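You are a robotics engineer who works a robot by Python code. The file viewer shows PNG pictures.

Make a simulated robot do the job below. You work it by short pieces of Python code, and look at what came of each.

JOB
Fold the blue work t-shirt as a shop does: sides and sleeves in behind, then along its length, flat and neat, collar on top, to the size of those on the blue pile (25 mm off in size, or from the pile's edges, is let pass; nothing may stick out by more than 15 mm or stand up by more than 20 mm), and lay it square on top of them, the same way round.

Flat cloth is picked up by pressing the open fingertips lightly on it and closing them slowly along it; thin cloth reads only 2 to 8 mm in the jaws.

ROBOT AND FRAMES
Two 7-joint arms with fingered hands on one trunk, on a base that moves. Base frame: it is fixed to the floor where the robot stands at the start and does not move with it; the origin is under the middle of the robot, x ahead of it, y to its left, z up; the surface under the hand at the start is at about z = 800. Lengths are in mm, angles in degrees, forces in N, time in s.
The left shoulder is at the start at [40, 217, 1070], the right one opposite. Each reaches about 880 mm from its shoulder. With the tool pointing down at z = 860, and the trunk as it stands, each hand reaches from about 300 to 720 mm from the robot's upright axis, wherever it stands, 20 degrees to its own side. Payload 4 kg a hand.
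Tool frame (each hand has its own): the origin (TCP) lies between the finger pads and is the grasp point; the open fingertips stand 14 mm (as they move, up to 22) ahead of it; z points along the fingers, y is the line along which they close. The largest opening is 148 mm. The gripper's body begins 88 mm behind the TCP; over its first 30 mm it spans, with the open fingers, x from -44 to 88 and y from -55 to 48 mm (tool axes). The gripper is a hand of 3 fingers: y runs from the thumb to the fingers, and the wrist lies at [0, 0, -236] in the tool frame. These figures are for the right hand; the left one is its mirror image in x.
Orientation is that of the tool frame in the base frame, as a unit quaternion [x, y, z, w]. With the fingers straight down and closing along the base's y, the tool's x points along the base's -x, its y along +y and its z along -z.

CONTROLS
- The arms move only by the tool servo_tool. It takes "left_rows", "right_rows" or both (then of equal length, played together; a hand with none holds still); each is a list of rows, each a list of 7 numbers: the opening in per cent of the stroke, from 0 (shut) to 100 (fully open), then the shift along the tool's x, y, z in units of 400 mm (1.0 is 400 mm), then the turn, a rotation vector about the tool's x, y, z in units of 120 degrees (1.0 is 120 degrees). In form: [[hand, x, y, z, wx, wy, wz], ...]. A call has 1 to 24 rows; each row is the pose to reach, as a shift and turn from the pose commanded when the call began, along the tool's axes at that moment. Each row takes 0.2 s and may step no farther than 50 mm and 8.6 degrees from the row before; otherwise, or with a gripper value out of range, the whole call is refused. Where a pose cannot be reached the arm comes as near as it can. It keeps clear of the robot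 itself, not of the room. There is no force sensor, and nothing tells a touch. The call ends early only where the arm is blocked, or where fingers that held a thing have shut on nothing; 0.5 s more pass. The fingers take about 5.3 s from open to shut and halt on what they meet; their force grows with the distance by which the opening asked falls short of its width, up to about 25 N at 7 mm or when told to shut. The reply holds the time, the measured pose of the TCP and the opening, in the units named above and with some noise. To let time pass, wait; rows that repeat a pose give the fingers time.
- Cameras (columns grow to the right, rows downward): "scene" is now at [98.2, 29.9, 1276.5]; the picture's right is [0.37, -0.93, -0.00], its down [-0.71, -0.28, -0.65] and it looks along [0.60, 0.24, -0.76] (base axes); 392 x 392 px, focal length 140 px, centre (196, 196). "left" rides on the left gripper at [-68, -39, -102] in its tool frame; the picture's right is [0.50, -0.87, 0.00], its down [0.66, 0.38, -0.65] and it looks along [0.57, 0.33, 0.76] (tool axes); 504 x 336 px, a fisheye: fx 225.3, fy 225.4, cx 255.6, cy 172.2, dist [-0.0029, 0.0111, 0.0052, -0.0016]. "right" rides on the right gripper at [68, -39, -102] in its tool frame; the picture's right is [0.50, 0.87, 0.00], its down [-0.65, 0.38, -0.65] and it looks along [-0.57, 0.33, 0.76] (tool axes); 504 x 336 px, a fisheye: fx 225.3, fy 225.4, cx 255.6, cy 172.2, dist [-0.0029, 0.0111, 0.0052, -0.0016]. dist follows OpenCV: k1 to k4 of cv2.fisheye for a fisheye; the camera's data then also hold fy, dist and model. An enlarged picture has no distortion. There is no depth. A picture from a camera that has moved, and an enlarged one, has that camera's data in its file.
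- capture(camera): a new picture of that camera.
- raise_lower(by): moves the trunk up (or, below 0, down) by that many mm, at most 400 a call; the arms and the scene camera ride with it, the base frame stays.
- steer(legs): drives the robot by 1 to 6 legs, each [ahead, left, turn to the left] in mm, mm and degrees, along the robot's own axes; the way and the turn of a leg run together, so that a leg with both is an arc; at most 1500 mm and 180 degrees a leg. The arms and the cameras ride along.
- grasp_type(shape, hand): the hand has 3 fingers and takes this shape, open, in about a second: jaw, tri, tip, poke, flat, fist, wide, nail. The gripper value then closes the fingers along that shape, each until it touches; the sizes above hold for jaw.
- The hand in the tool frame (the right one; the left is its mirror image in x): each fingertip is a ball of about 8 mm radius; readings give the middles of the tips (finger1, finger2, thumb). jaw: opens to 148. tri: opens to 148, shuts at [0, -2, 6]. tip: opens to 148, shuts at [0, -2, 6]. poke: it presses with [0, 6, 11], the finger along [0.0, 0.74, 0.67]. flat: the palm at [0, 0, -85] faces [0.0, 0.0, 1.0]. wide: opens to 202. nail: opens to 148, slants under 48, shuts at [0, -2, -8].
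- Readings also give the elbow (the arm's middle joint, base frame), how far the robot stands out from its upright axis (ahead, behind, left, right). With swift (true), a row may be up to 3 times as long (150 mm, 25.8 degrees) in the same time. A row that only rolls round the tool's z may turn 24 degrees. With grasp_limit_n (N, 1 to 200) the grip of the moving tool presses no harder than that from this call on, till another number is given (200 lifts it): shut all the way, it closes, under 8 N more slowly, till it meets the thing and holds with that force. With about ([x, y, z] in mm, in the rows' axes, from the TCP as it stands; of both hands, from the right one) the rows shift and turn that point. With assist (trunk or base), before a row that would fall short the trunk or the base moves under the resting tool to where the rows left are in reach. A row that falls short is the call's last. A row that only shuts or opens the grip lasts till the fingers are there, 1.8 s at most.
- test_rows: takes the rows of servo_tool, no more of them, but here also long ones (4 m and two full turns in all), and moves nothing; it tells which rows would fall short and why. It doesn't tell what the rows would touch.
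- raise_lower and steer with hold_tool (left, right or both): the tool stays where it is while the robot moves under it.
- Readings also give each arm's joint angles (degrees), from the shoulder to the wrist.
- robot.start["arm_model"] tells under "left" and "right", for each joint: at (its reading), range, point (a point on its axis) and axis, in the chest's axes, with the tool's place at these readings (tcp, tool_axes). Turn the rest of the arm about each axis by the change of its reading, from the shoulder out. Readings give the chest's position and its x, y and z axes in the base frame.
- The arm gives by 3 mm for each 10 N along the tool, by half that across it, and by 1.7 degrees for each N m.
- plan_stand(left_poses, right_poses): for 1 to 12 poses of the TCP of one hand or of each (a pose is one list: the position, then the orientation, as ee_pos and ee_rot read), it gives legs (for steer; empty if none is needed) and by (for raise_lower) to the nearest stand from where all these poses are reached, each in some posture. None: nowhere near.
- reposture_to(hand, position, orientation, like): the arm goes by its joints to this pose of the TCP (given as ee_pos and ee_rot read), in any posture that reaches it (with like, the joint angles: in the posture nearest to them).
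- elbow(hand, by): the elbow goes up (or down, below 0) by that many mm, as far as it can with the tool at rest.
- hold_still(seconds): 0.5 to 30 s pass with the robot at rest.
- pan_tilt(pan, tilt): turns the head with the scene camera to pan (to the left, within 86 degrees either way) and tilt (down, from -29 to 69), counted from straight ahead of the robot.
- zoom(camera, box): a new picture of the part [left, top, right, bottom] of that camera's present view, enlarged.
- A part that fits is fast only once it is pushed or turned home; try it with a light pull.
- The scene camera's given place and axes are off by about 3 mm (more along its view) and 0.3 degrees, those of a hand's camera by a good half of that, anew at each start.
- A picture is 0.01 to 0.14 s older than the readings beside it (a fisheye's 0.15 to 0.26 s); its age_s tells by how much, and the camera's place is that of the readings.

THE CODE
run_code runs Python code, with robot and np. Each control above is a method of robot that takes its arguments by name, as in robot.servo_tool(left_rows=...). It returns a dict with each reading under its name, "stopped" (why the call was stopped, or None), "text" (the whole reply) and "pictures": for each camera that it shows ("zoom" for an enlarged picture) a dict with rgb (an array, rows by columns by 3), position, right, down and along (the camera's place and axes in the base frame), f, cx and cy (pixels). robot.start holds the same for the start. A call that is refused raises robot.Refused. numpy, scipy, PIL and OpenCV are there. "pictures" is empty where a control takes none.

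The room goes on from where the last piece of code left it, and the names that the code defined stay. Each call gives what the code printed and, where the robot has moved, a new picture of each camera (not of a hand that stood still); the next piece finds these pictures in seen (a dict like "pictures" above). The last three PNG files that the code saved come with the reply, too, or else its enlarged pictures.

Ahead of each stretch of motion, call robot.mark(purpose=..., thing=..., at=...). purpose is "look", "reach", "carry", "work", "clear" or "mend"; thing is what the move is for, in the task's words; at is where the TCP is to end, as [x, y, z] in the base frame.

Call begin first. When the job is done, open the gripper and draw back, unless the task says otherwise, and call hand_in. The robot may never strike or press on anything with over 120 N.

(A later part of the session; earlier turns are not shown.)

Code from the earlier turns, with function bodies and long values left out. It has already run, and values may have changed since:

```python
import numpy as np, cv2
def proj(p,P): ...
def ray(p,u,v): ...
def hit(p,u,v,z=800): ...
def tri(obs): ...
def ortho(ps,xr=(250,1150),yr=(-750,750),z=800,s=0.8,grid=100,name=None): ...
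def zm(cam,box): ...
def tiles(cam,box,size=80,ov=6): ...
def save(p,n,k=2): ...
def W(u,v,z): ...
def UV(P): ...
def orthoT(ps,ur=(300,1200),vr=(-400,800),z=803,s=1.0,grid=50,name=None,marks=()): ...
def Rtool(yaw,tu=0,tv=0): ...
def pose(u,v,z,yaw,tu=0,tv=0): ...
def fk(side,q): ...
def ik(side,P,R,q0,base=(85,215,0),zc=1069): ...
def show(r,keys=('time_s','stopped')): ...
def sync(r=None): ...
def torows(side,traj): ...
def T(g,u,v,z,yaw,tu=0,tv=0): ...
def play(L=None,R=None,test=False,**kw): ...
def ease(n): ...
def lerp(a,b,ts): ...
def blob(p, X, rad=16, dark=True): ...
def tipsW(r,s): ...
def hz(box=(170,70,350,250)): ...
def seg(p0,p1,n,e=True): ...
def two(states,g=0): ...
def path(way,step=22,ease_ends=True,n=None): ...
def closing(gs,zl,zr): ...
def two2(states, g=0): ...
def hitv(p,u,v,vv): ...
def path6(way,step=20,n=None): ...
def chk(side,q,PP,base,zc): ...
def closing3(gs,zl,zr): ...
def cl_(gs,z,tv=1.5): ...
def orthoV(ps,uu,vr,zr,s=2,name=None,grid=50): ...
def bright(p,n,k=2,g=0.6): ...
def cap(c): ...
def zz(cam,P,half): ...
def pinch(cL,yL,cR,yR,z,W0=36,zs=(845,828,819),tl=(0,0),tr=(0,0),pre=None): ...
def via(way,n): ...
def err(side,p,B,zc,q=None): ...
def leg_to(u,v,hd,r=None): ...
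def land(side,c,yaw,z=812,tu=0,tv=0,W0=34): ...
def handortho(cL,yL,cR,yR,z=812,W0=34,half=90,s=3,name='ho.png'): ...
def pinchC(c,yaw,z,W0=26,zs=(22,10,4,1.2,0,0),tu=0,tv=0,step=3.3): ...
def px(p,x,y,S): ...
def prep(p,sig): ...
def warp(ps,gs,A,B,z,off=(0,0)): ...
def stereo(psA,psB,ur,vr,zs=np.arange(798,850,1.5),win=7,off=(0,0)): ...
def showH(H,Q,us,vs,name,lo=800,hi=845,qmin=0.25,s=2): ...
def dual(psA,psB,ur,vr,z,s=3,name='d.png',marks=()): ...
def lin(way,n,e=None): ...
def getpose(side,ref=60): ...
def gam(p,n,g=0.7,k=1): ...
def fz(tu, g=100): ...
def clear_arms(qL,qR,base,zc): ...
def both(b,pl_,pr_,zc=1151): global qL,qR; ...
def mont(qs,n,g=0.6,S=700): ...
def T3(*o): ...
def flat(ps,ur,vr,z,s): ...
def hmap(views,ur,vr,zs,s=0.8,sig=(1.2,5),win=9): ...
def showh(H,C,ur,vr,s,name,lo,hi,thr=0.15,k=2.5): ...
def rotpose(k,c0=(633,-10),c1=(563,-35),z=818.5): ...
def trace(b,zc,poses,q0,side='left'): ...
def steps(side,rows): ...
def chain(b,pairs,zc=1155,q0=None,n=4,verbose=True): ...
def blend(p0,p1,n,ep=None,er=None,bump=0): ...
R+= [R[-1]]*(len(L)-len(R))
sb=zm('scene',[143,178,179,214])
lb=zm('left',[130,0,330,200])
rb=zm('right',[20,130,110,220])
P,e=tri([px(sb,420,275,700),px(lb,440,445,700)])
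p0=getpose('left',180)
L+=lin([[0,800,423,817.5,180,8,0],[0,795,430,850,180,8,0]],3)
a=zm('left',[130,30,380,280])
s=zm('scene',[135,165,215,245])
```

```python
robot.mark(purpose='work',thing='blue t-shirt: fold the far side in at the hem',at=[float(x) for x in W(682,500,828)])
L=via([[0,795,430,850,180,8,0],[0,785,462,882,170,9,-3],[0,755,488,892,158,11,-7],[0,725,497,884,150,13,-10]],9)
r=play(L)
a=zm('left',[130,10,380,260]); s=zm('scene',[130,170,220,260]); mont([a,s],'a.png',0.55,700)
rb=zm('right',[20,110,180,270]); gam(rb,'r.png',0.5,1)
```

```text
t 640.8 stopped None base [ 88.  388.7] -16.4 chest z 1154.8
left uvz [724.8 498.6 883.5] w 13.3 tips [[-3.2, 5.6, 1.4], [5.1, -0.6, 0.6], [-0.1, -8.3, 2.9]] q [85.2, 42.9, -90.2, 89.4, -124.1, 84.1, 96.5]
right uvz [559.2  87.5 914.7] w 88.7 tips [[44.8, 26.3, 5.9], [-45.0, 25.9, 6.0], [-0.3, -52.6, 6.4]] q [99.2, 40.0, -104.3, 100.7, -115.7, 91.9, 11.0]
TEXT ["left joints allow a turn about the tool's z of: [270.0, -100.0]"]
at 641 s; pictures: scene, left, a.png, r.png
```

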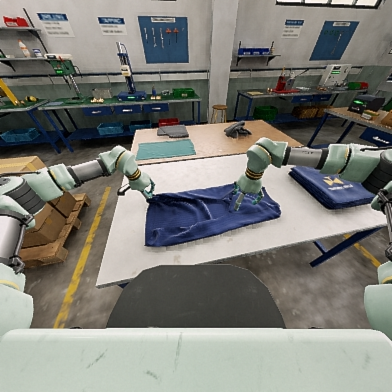

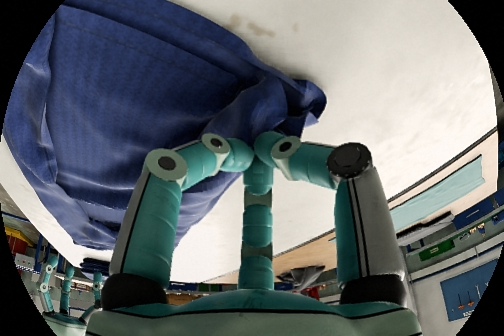

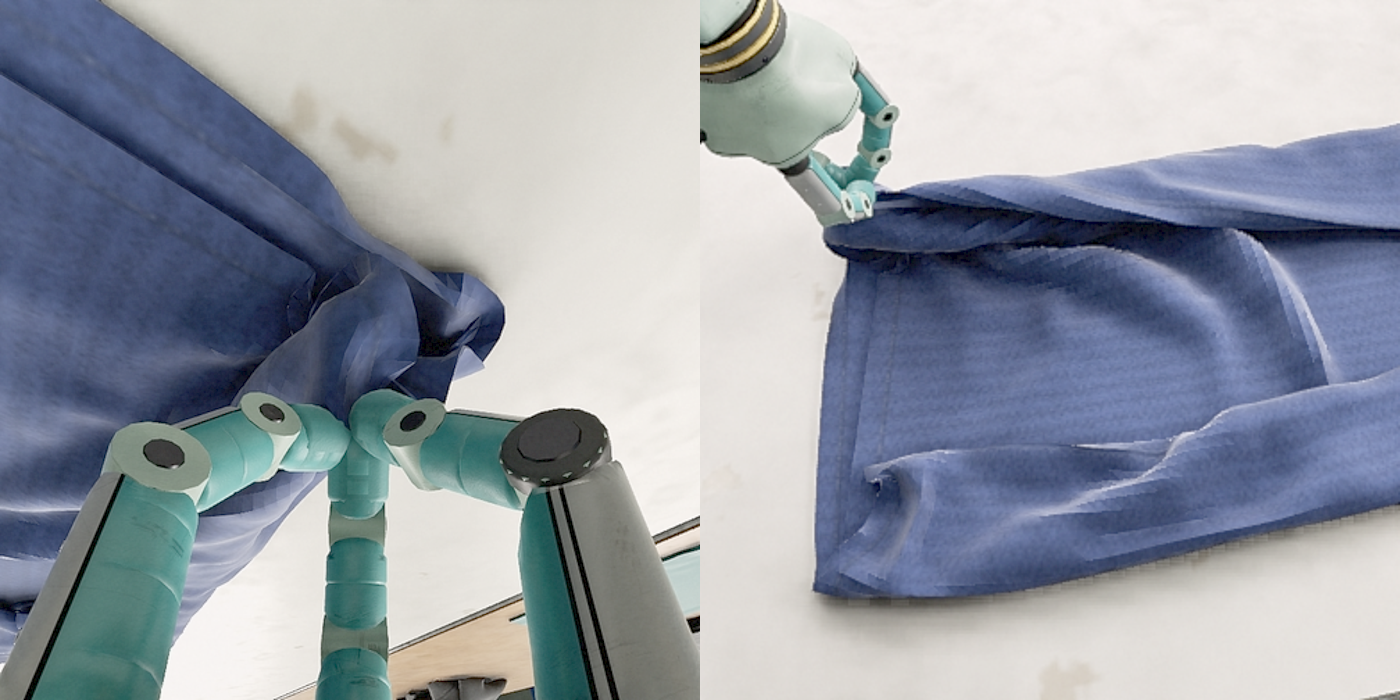

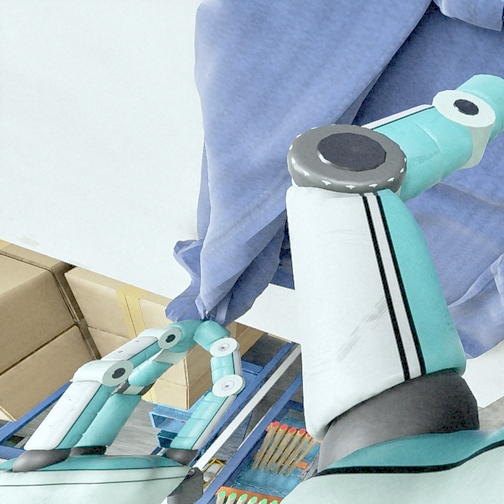

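```python
L=via([[0,725,497,884,150,13,-10],[0,700,505,862,145,15,-13],[0,684,510,838,142,16,-14],[0,680,511,828,142,16,-14]],6)
r=play(L)
ps=tiles('scene',(125,170,290,255),size=45)
orthoT(ps,(420,880),(-180,610),z=812,s=1.6,name='o.png')
a=zm('left',[130,30,400,300]); gam(a,'a.png',0.5,2)
```

```text
t 642.3 stopped None base [ 88.  388.7] -16.4 chest z 1154.8
left uvz [679.2 512.8 827.8] w 13.0 tips [[-3.2, 5.6, 1.4], [5.1, -0.6, 0.6], [-0.1, -8.3, 2.9]] q [76.3, 50.4, -89.7, 102.4, -130.9, 73.7, 100.7]
right uvz [559.3  87.5 914.7] w 88.7 tips [[44.8, 26.3, 5.9], [-45.0, 25.9, 6.0], [-0.3, -52.6, 6.4]] q [99.1, 40.0, -104.3, 100.6, -115.7, 91.9, 10.9]
TEXT ["left joints allow a turn about the tool's z of: [290.0, -100.0]"]
at 642 s; pictures: scene, left, o.png, a.png
```

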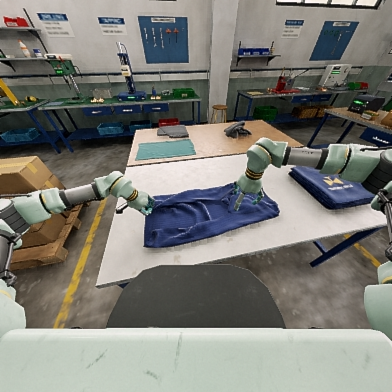

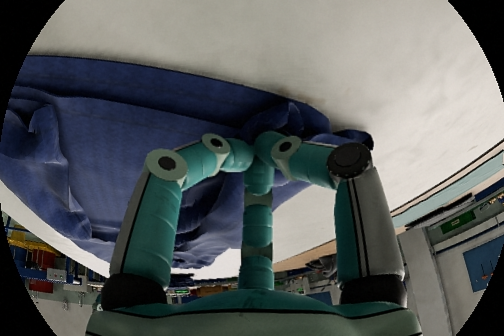

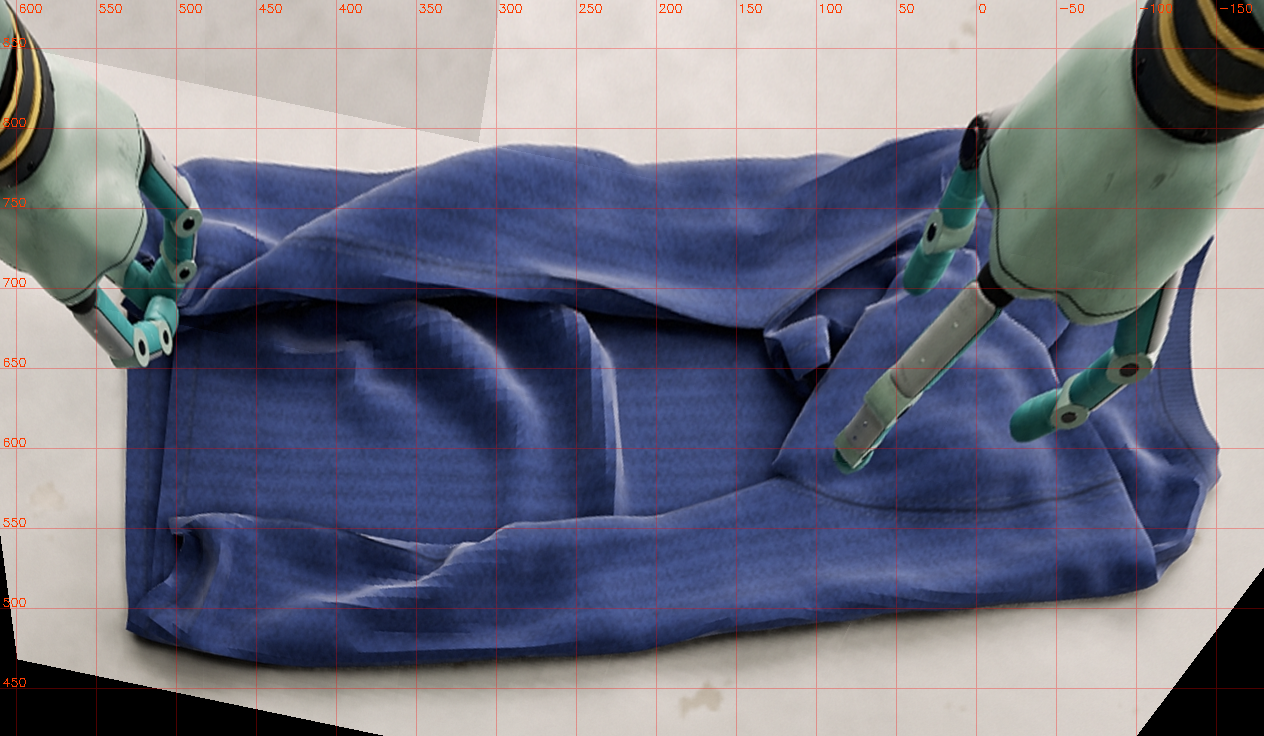

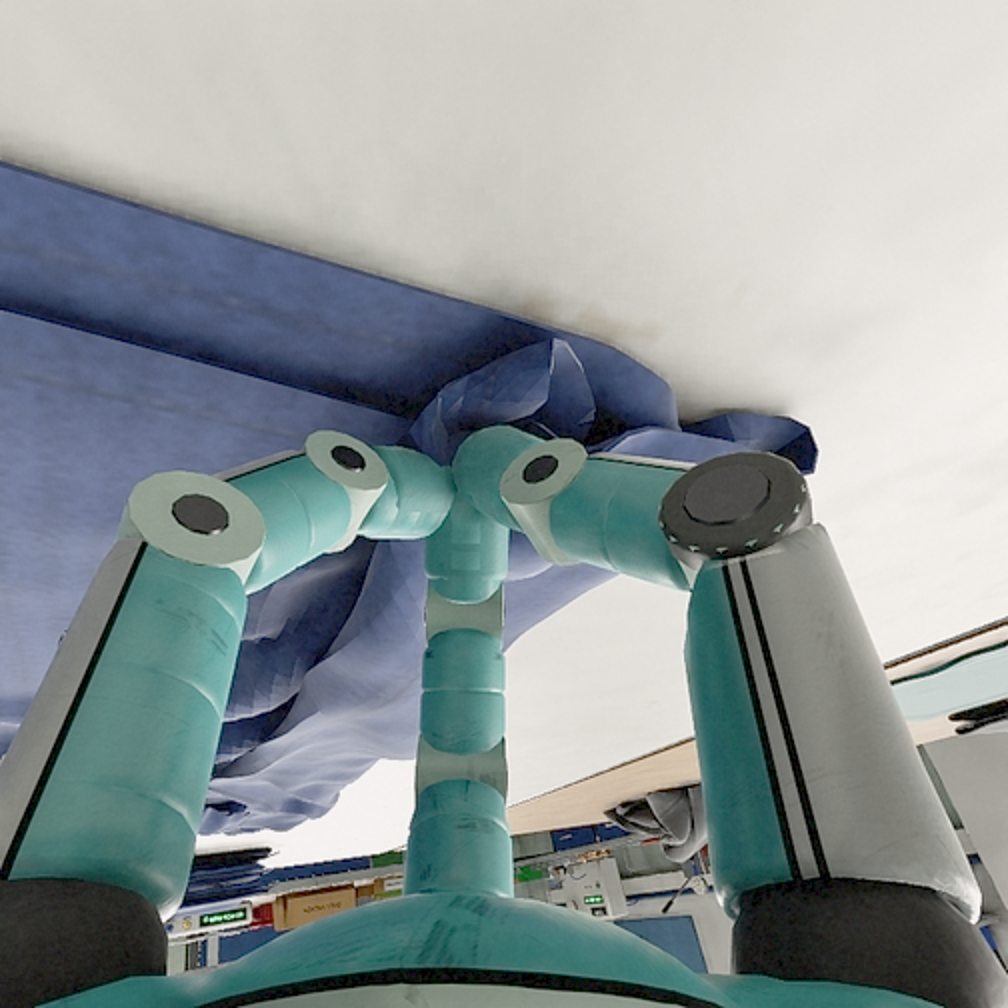

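```python
robot.mark(purpose='clear',thing='blue t-shirt: far flap',at=[float(x) for x in W(680,520,905)])
L=[T(g,680-0.15*g,511+0.2*g,828+0.2*g,142,16,-14) for g in (5,10,15,20,25,28)]
L+=via([[28,676,517,833.6,142,16,-14],[28,672,524,865,146,12,-10],[28,690,520,915,160,5,-3]],6)
r=play(L)
ps=tiles('scene',(125,170,290,255),size=45)
orthoT(ps,(420,880),(-180,610),z=812,s=1.6,name='o.png')
lb=zm('left',[150,20,370,240]); sb=zm('scene',[135,183,175,223]); mont([sb,lb],'a.png',0.5,700)
```

```text
t 645.5 stopped None base [ 88.  388.7] -16.4 chest z 1154.8
left uvz [689.7 521.8 914.6] w 41.3 tips [[-25.5, 13.9, 6.5], [25.3, 14.5, 6.5], [0.5, -29.4, 5.7]] q [91.2, 42.6, -92.5, 90.3, -122.8, 100.0, 99.1]
right uvz [559.2  87.4 914.7] w 88.7 tips [[44.8, 26.3, 5.9], [-45.0, 25.9, 6.0], [-0.3, -52.6, 6.4]] q [99.2, 40.0, -104.3, 100.7, -115.7, 91.9, 11.0]
TEXT ["left joints allow a turn about the tool's z of: [270.0, -100.0]"]
at 645 s; pictures: scene, left, o.png, a.png
```

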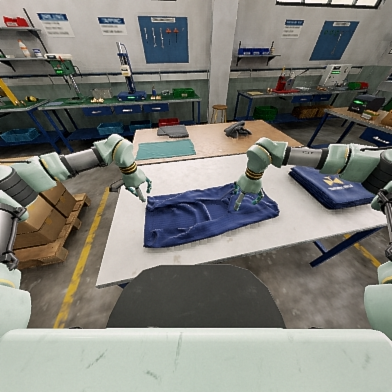

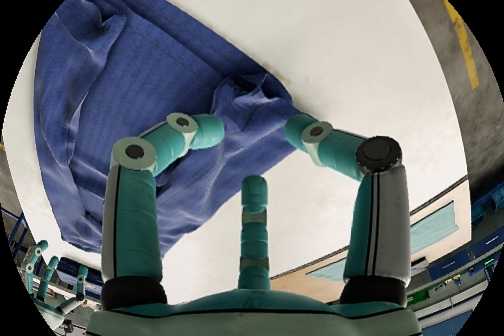

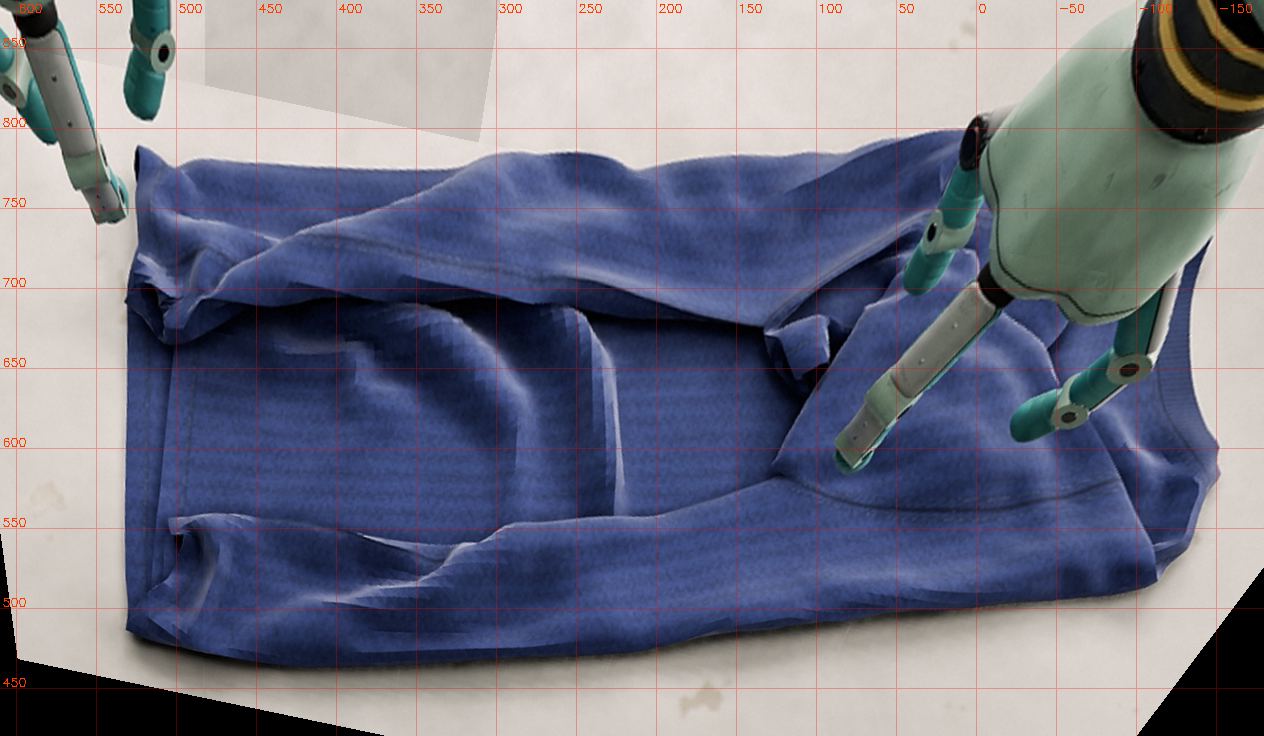

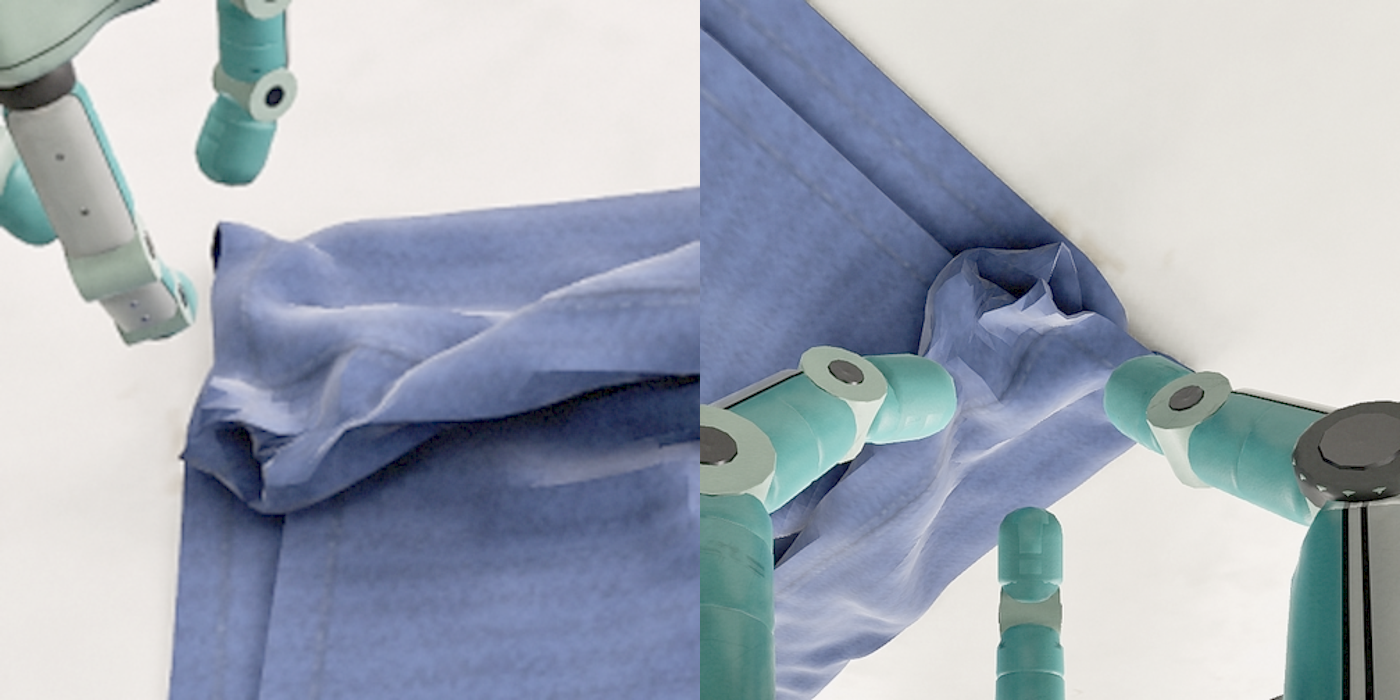

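```python
robot.mark(purpose='work',thing='blue t-shirt: straighten it and smooth the far side inward',at=[float(x) for x in W(730,424,826)])
pr0=getpose('right',100); pl0=getpose('left',160)
R=via([[60]+list(pr0),[100,618,0,870,100,0,0],[100,625,-10,835,100,0,0],[100,625,-10,816.5,100,0,0]],9)
for i,(g,P_,R_) in enumerate(R): R[i]=(min(100,60+4.5*(i+1)),P_,R_)
R+=lin([[100,625,-10,816.5,100,0,0],[100,602,-36,816.5,94,0,0]],5,e=ease(5))
du,dz=fz(12)
L=blend([28]+list(pl0),[100,745+du,424,860+dz,90,12,0],14,bump=10)
L=[(min(100,28+5.2*(i+1)),P_,R_) for i,(g,P_,R_) in enumerate(L)]
print(steps('left',L),steps('right',R),du,dz)
play(L,R,test=True)
```

```text
[12.8  5.1] [23.   1.5] 38.856581485179476 8.393264927930968
every row is in reach
left fingertips at the last pose, as now bent (base frame): [[805.0, 386.0, 859.0], [801.0, 336.0, 860.0], [845.0, 357.0, 869.0]]
right fingertips at the last pose, as now bent (base frame): [[571.0, -129.0, 811.0], [572.0, -39.0, 811.0], [649.0, -84.0, 811.0]]
at 645 s; pictures: scene
```

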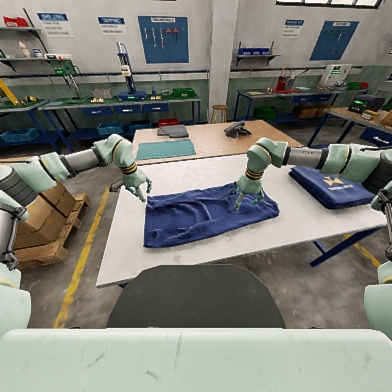

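```python
r=play(L,R)
ps=tiles('scene',(125,170,290,255),size=45)
orthoT(ps,(420,880),(-200,590),z=812,s=1.6,name='o.png')
print(tipsW(r,'left'),tipsW(r,'right'))
```

```text
t 648.8 stopped None base [ 88.  388.7] -16.4 chest z 1154.8
left uvz [782.9 424.8 868.4] w 147.9 tips [[-70.8, 40.7, 6.4], [71.0, 41.3, 5.7], [-0.2, -81.1, 6.1]] q [90.0, 20.1, -101.8, 60.5, -119.4, 85.8, 29.1]
right uvz [602.5 -35.4 817.2] w 147.7 tips [[70.9, 40.4, 6.5], [-70.9, 42.1, 6.3], [-0.1, -81.8, 5.9]] q [88.1, 38.8, -106.7, 69.4, -110.0, 85.8, -10.5]
TEXT ["left joints allow a turn about the tool's z of: [200.0, -160.0]", "right joints allow a turn about the tool's z of: [190.0, -160.0]"]
[[744.4 495.6 853.8]
 [743.8 353.8 853.9]
 [863.5 425.  879.6]] [[ 567.1 -108.9  810.4]
 [ 555.7   32.5  811. ]
 [ 684.2  -29.8  811.5]]
at 649 s; pictures: scene, right, left, o.png
```

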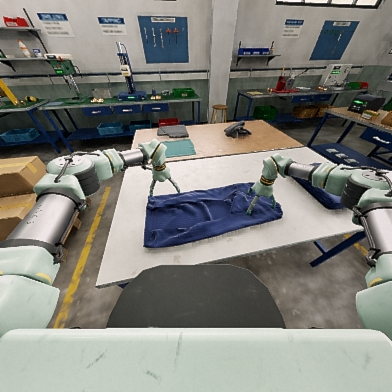

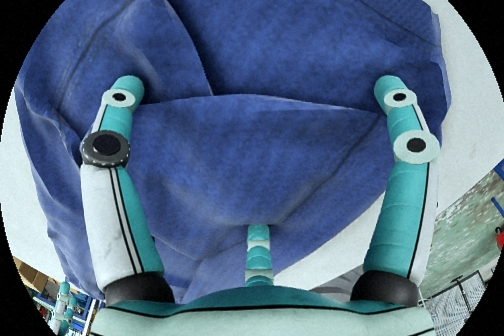

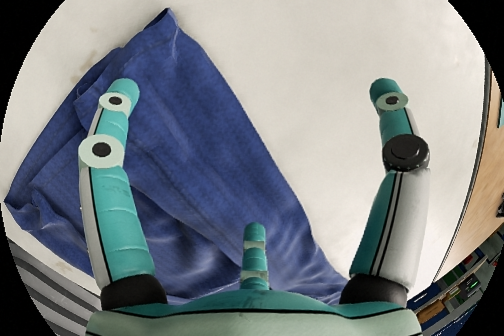

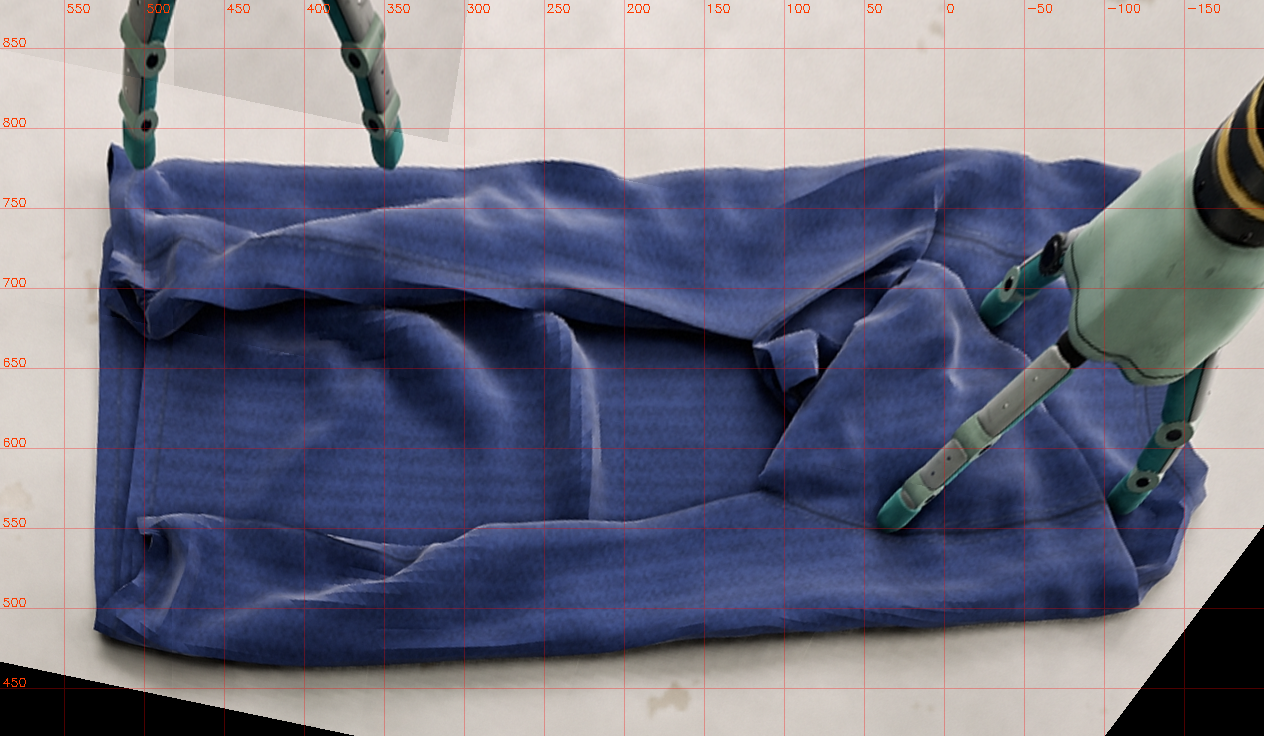

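```python
def stroke(p0,p1,z,yaw=90,tu=12,g=100,n=6,zin=(28,10,2,0),up=(8,25,42)):
    du,dz=fz(tu,g); rows=[]
    for h in zin: rows.append(T(g,p0[0]+du,p0[1],z+dz+h,yaw,tu,0))
    for k in ease(n): rows.append(T(g,p0[0]+(p1[0]-p0[0])*k+du,p0[1]+(p1[1]-p0[1])*k,z+dz,yaw,tu,0))
    for h in up: rows.append(T(g,p1[0]+du,p1[1],z+dz+h,yaw,tu,0))
    return rows
L=stroke((733,422),(683,430),818)
r=play(L)
ps=tiles('scene',(125,170,290,255),size=45)
orthoT(ps,(420,880),(-200,590),z=812,s=1.6,name='o.png')
```

```text
t 652.0 stopped None base [ 88.  388.8] -16.4 chest z 1154.8
left uvz [720.8 431.2 867.9] w 147.4 tips [[-70.8, 40.7, 6.4], [71.0, 41.3, 5.7], [-0.2, -81.1, 6.1]] q [91.4, 27.5, -102.8, 82.3, -124.6, 87.3, 43.5]
right uvz [602.2 -35.7 817.1] w 147.7 tips [[70.9, 40.4, 6.5], [-70.8, 40.9, 5.5], [-0.1, -81.8, 5.9]] q [88.1, 38.8, -106.7, 69.3, -109.9, 85.8, -10.6]
TEXT ["left joints allow a turn about the tool's z of: [220.0, -150.0]"]
at 652 s; pictures: scene, left, o.png
```

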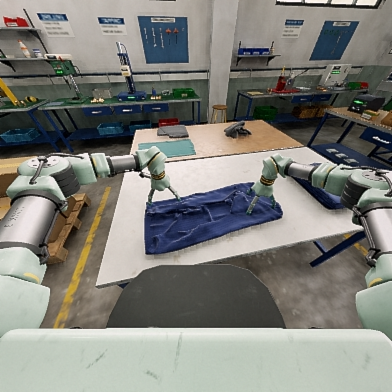

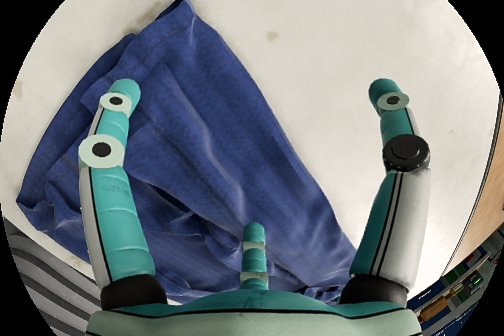

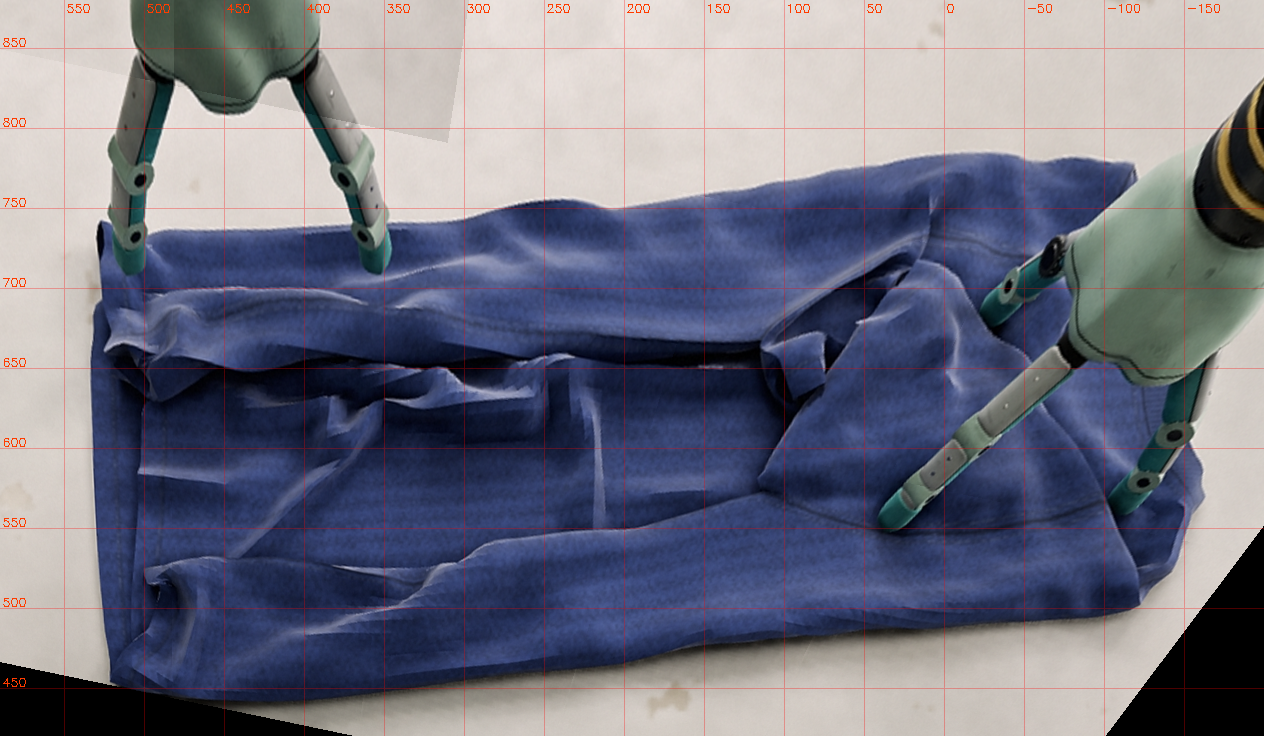

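```python
sb=zm('scene',[133,195,169,231]); lb=zm('left',[40,10,200,170]); mont([sb,lb],'a.png',0.5,700)
sa=zm('scene',[133,222,169,258]); la=zm('left',[0,140,110,250]); mont([sa,la],'b.png',0.5,700)
```

```text
at 652 s; pictures: a.png, b.png
```

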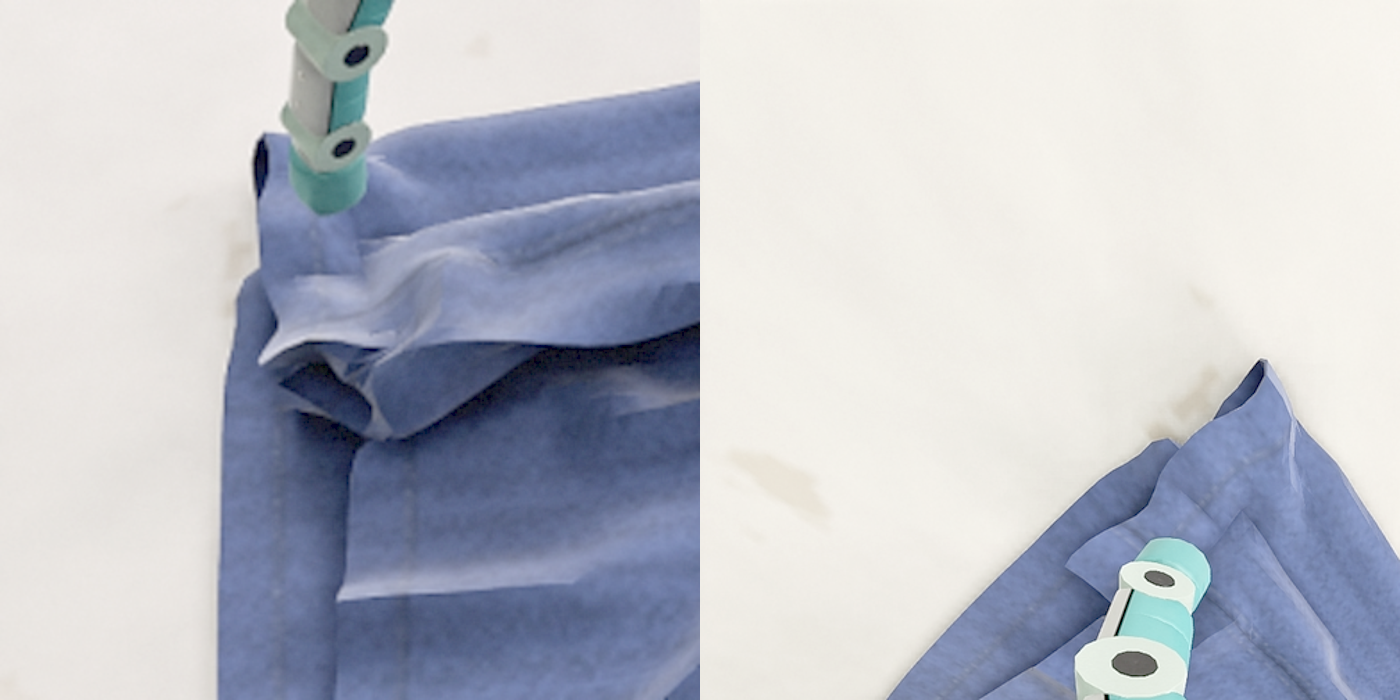

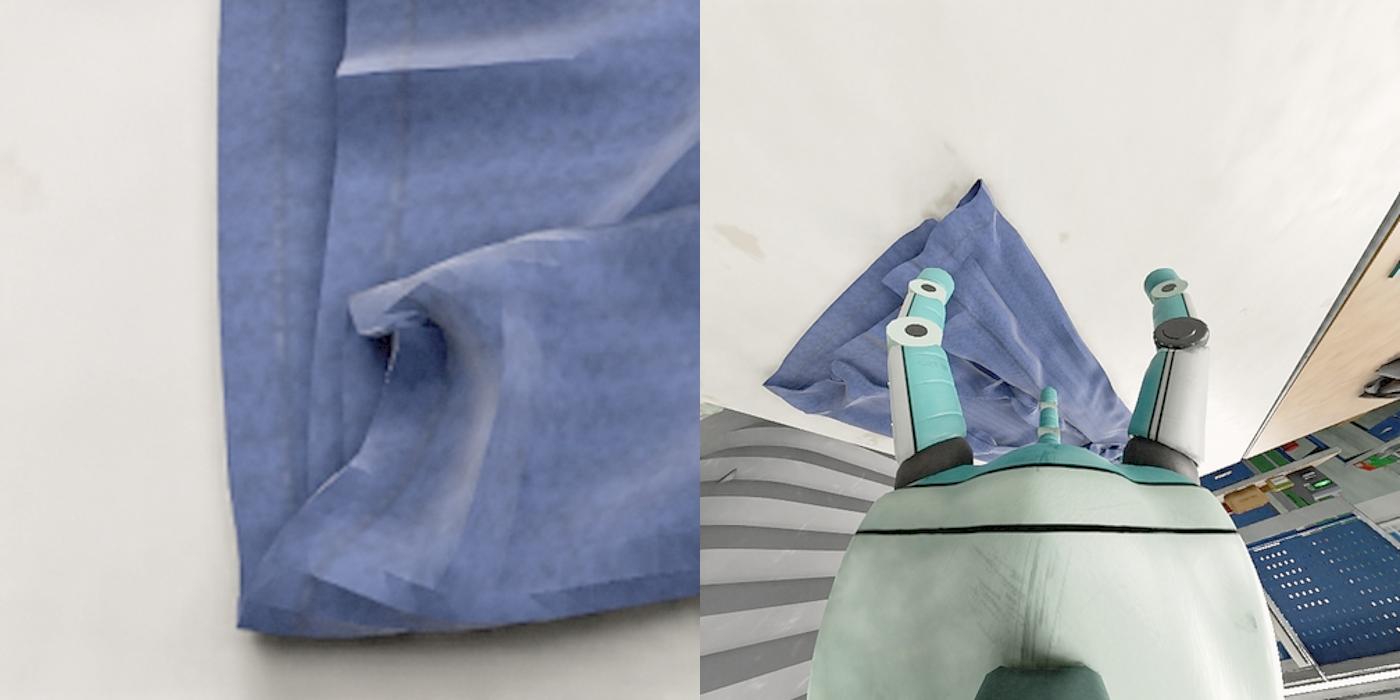

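```python
P,e=tri([px(sb,260,360,700),px(lb,367,567,700)]); print(UV(P),e)
P,e=tri([px(sb,265,135,700),px(lb,563,360,700)]); print(UV(P),e)
for q in [(375,345),(375,437),(430,280)]:
    print([UV(hit(*px(sb,*q,700),z)).round(0) for z in (810,820,830)])
```

```text
[643.3 521.9 834.1] [array([-6.9,  0.4]), array([6.9, 4.4])]
[738.7 531.  815.7] [array([-10.8,   0.3]), array([ 8.2, 12.9])]
[array([662., 497., 810.]), array([654., 495., 820.]), array([645., 492., 830.])]
[array([633., 497., 810.]), array([625., 494., 820.]), array([617., 492., 830.])]
[array([681., 483., 810.]), array([673., 481., 820.]), array([664., 479., 830.])]
at 652 s; pictures: none, as the robot has not moved
```

```python
robot.mark(purpose='work',thing='blue t-shirt: pull the far side seam straight',at=[float(x) for x in W(650,496,827)])
p0=getpose('left',90)
way=via([[100]+list(p0),[60,680,475,880,105,5,0],[32,651,496,866,120,0,0]],10)
L=[(100-7*(i+1),P_,R_) for i,(g,P_,R_) in enumerate(way)]
L+=[T(30,650,496,z,120,0,0) for z in (848,834,827)]
L+=[T(g,650,496,827,120,0,0) for g in list(np.linspace(30,0,8)[1:])+[0]]
L+=lin([[0,650,496,827,120,0,0],[0,648,502,858,120,0,0]],3)
print(len(L),steps('left',L)); r=play(L)
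a=zm('left',[130,40,380,290]); s=zm('scene',[130,185,200,255]); mont([a,s],'a.png',0.5,700)
```

```text
24 [18.   4.4]
t 657.8 stopped None base [ 88.  388.7] -16.4 chest z 1154.3
left uvz [647.3 503.3 857.9] w 15.9 tips [[-7.7, 4.4, 1.7], [6.9, 4.3, 2.7], [0.4, -10.4, 3.0]] q [90.0, 39.7, -100.8, 94.2, -119.5, 94.4, 67.9]
right uvz [602.4 -35.4 817.1] w 147.2 tips [[70.9, 40.4, 6.5], [-70.8, 40.9, 5.5], [0.3, -81.6, 6.2]] q [88.1, 38.7, -106.8, 69.3, -109.9, 85.8, -10.7]
TEXT ["left joints allow a turn about the tool's z of: [240.0, -130.0]"]
at 658 s; pictures: scene, left, a.png
```

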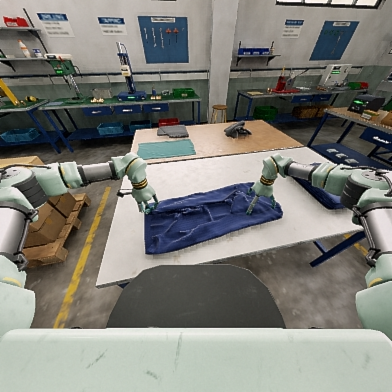

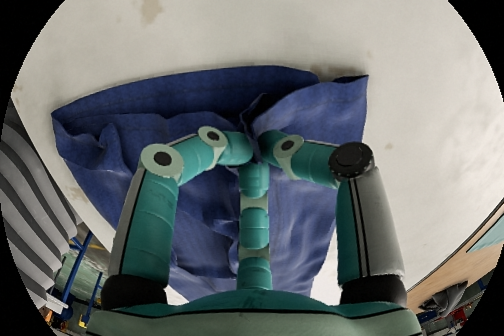

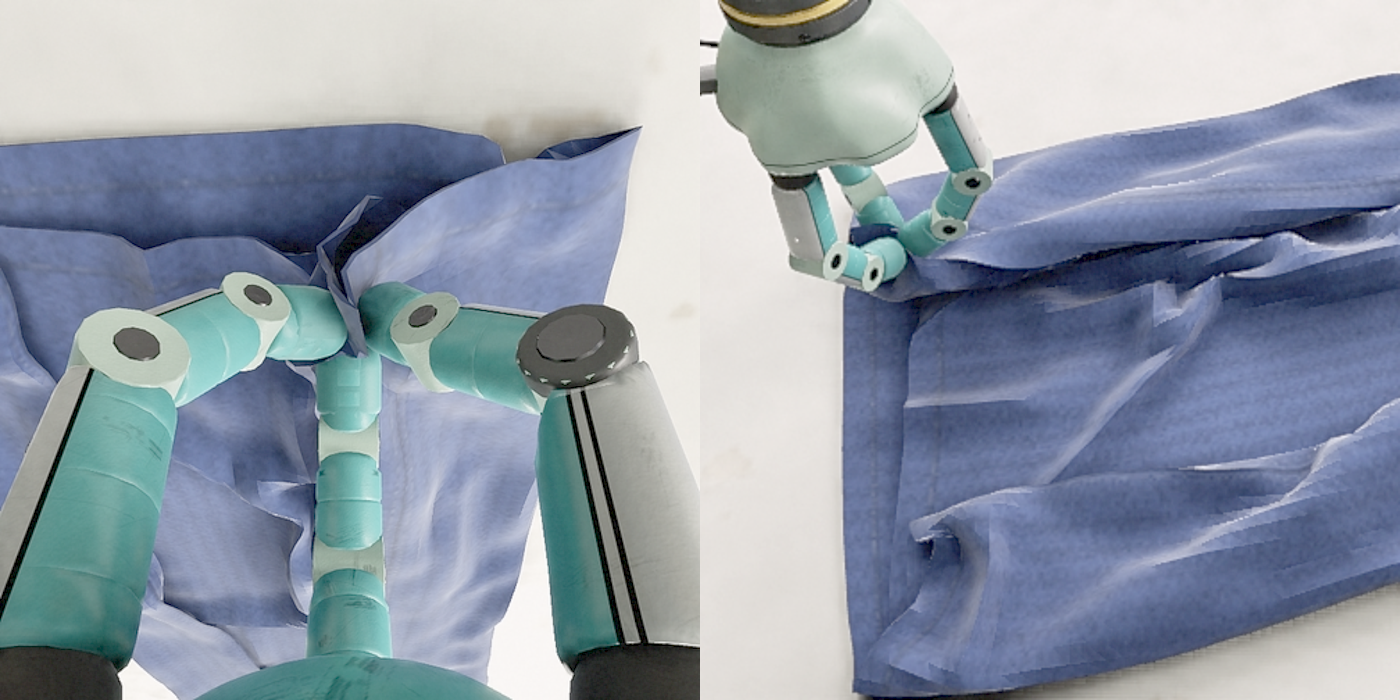

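```python
L=via([[0,648,502,858,120,0,0],[0,690,504,900,122,3,0],[0,745,502,930,125,6,-3]],8)
r=play(L)
a=zm('left',[100,0,400,300]); s=zm('scene',[130,165,225,260]); mont([a,s],'a.png',0.5,700)
```

```text
t 660.0 stopped None base [ 88.  388.7] -16.4 chest z 1154.3
left uvz [743.9 503.5 929.8] w 15.9 tips [[-7.7, 4.4, 1.7], [6.9, 4.3, 2.7], [0.4, -10.4, 3.0]] q [95.6, 34.9, -98.2, 74.6, -116.1, 95.7, 57.3]
right uvz [602.4 -35.3 817. ] w 146.4 tips [[70.9, 40.4, 6.5], [-71.5, 40.8, 4.7], [0.3, -82.3, 5.8]] q [88.1, 38.8, -106.8, 69.4, -110.0, 85.8, -10.6]
TEXT ["left joints allow a turn about the tool's z of: [230.0, -140.0]"]
at 660 s; pictures: scene, left, a.png
```

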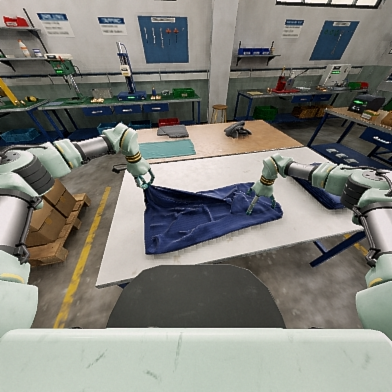

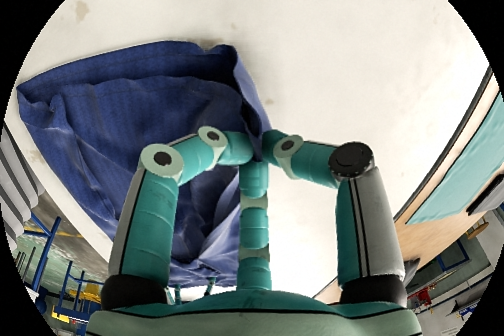

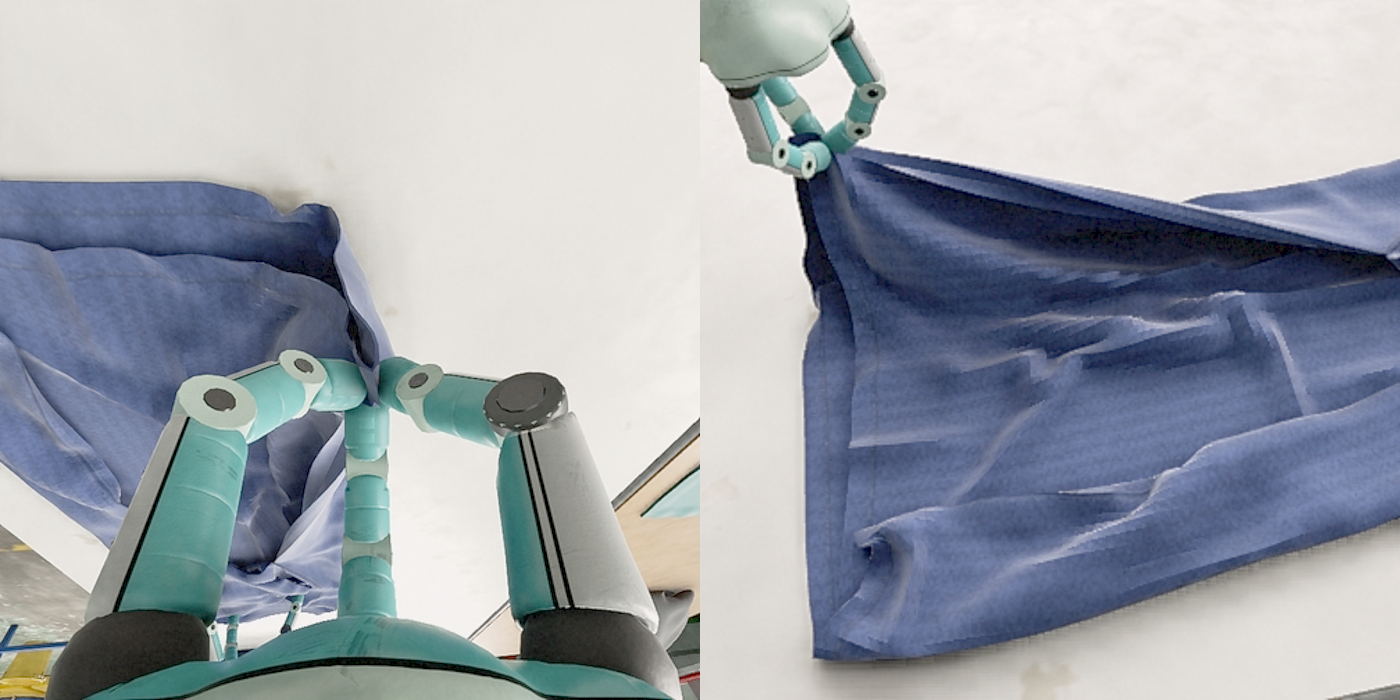

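```python
L=via([[0,745,502,930,125,6,-3],[0,800,494,912,125,11,-3],[0,842,485,885,125,15,-3]],7)
r=play(L)
a=zm('left',[60,0,360,300]); s=zm('scene',[130,165,225,260]); mont([a,s],'a.png',0.5,700)
```

```text
t 662.9 stopped None base [ 88.  388.7] -16.4 chest z 1154.3
left uvz [841.5 486.9 884.6] w 15.9 tips [[-7.7, 4.4, 1.7], [6.9, 4.3, 2.7], [0.4, -10.4, 3.0]] q [88.4, 22.9, -96.0, 47.2, -117.4, 82.7, 49.2]
right uvz [602.5 -35.4 817. ] w 147.4 tips [[70.9, 40.4, 6.5], [-71.2, 40.0, 6.1], [0.3, -82.3, 5.8]] q [88.1, 38.8, -106.7, 69.5, -110.0, 85.8, -10.5]
TEXT ["left joints allow a turn about the tool's z of: [220.0, -130.0]"]
at 663 s; pictures: scene, left, a.png
```

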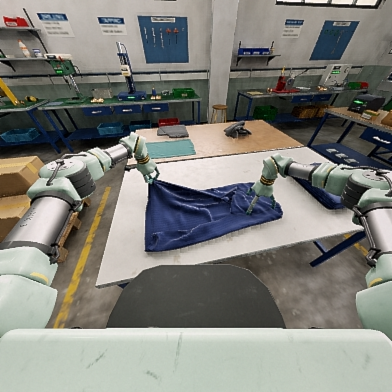

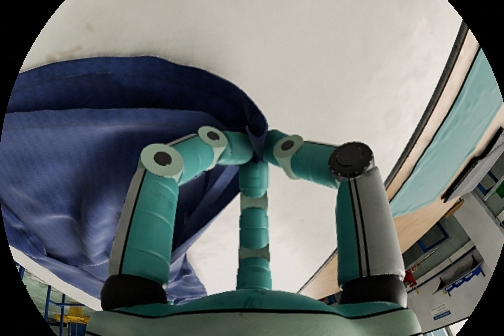

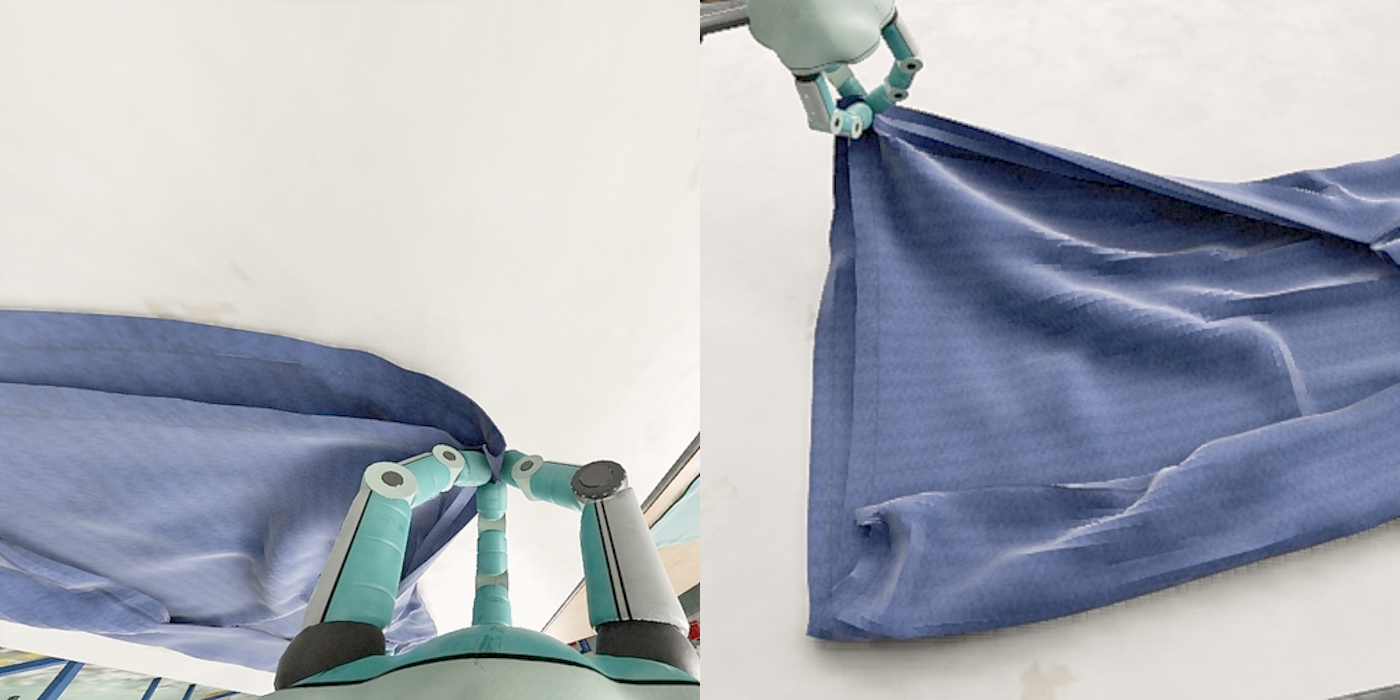

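```python
robot.mark(purpose='work',thing='blue t-shirt: fold the far side in',at=[float(x) for x in W(648,520,827)])
L=via([[0,842,485,885,125,15,-3],[0,800,497,880,125,13,-4],[0,745,506,895,125,13,-6],[0,700,515,870,125,15,-8],[0,662,522,840,125,17,-10],[0,647,524,827,125,18,-10]],14)
r=play(L)
ps=tiles('scene',(125,170,290,260),size=45)
orthoT(ps,(420,880),(-200,590),z=812,s=1.6,name='o.png')
```

```text
t 667.5 stopped None base [ 88.  388.7] -16.4 chest z 1154.3
left uvz [646.5 525.3 826.8] w 15.9 tips [[-7.7, 4.4, 1.7], [6.9, 4.3, 2.7], [0.4, -10.4, 3.0]] q [79.0, 52.8, -95.1, 111.9, -138.5, 77.0, 91.5]
right uvz [602.5 -35.1 817.2] w 147.2 tips [[70.9, 40.4, 6.5], [-71.2, 40.0, 6.1], [0.1, -80.9, 6.5]] q [88.1, 38.7, -106.7, 69.2, -109.9, 85.8, -10.7]
TEXT ["left joints allow a turn about the tool's z of: [290.0, -110.0]"]
at 667 s; pictures: scene, left, o.png
```

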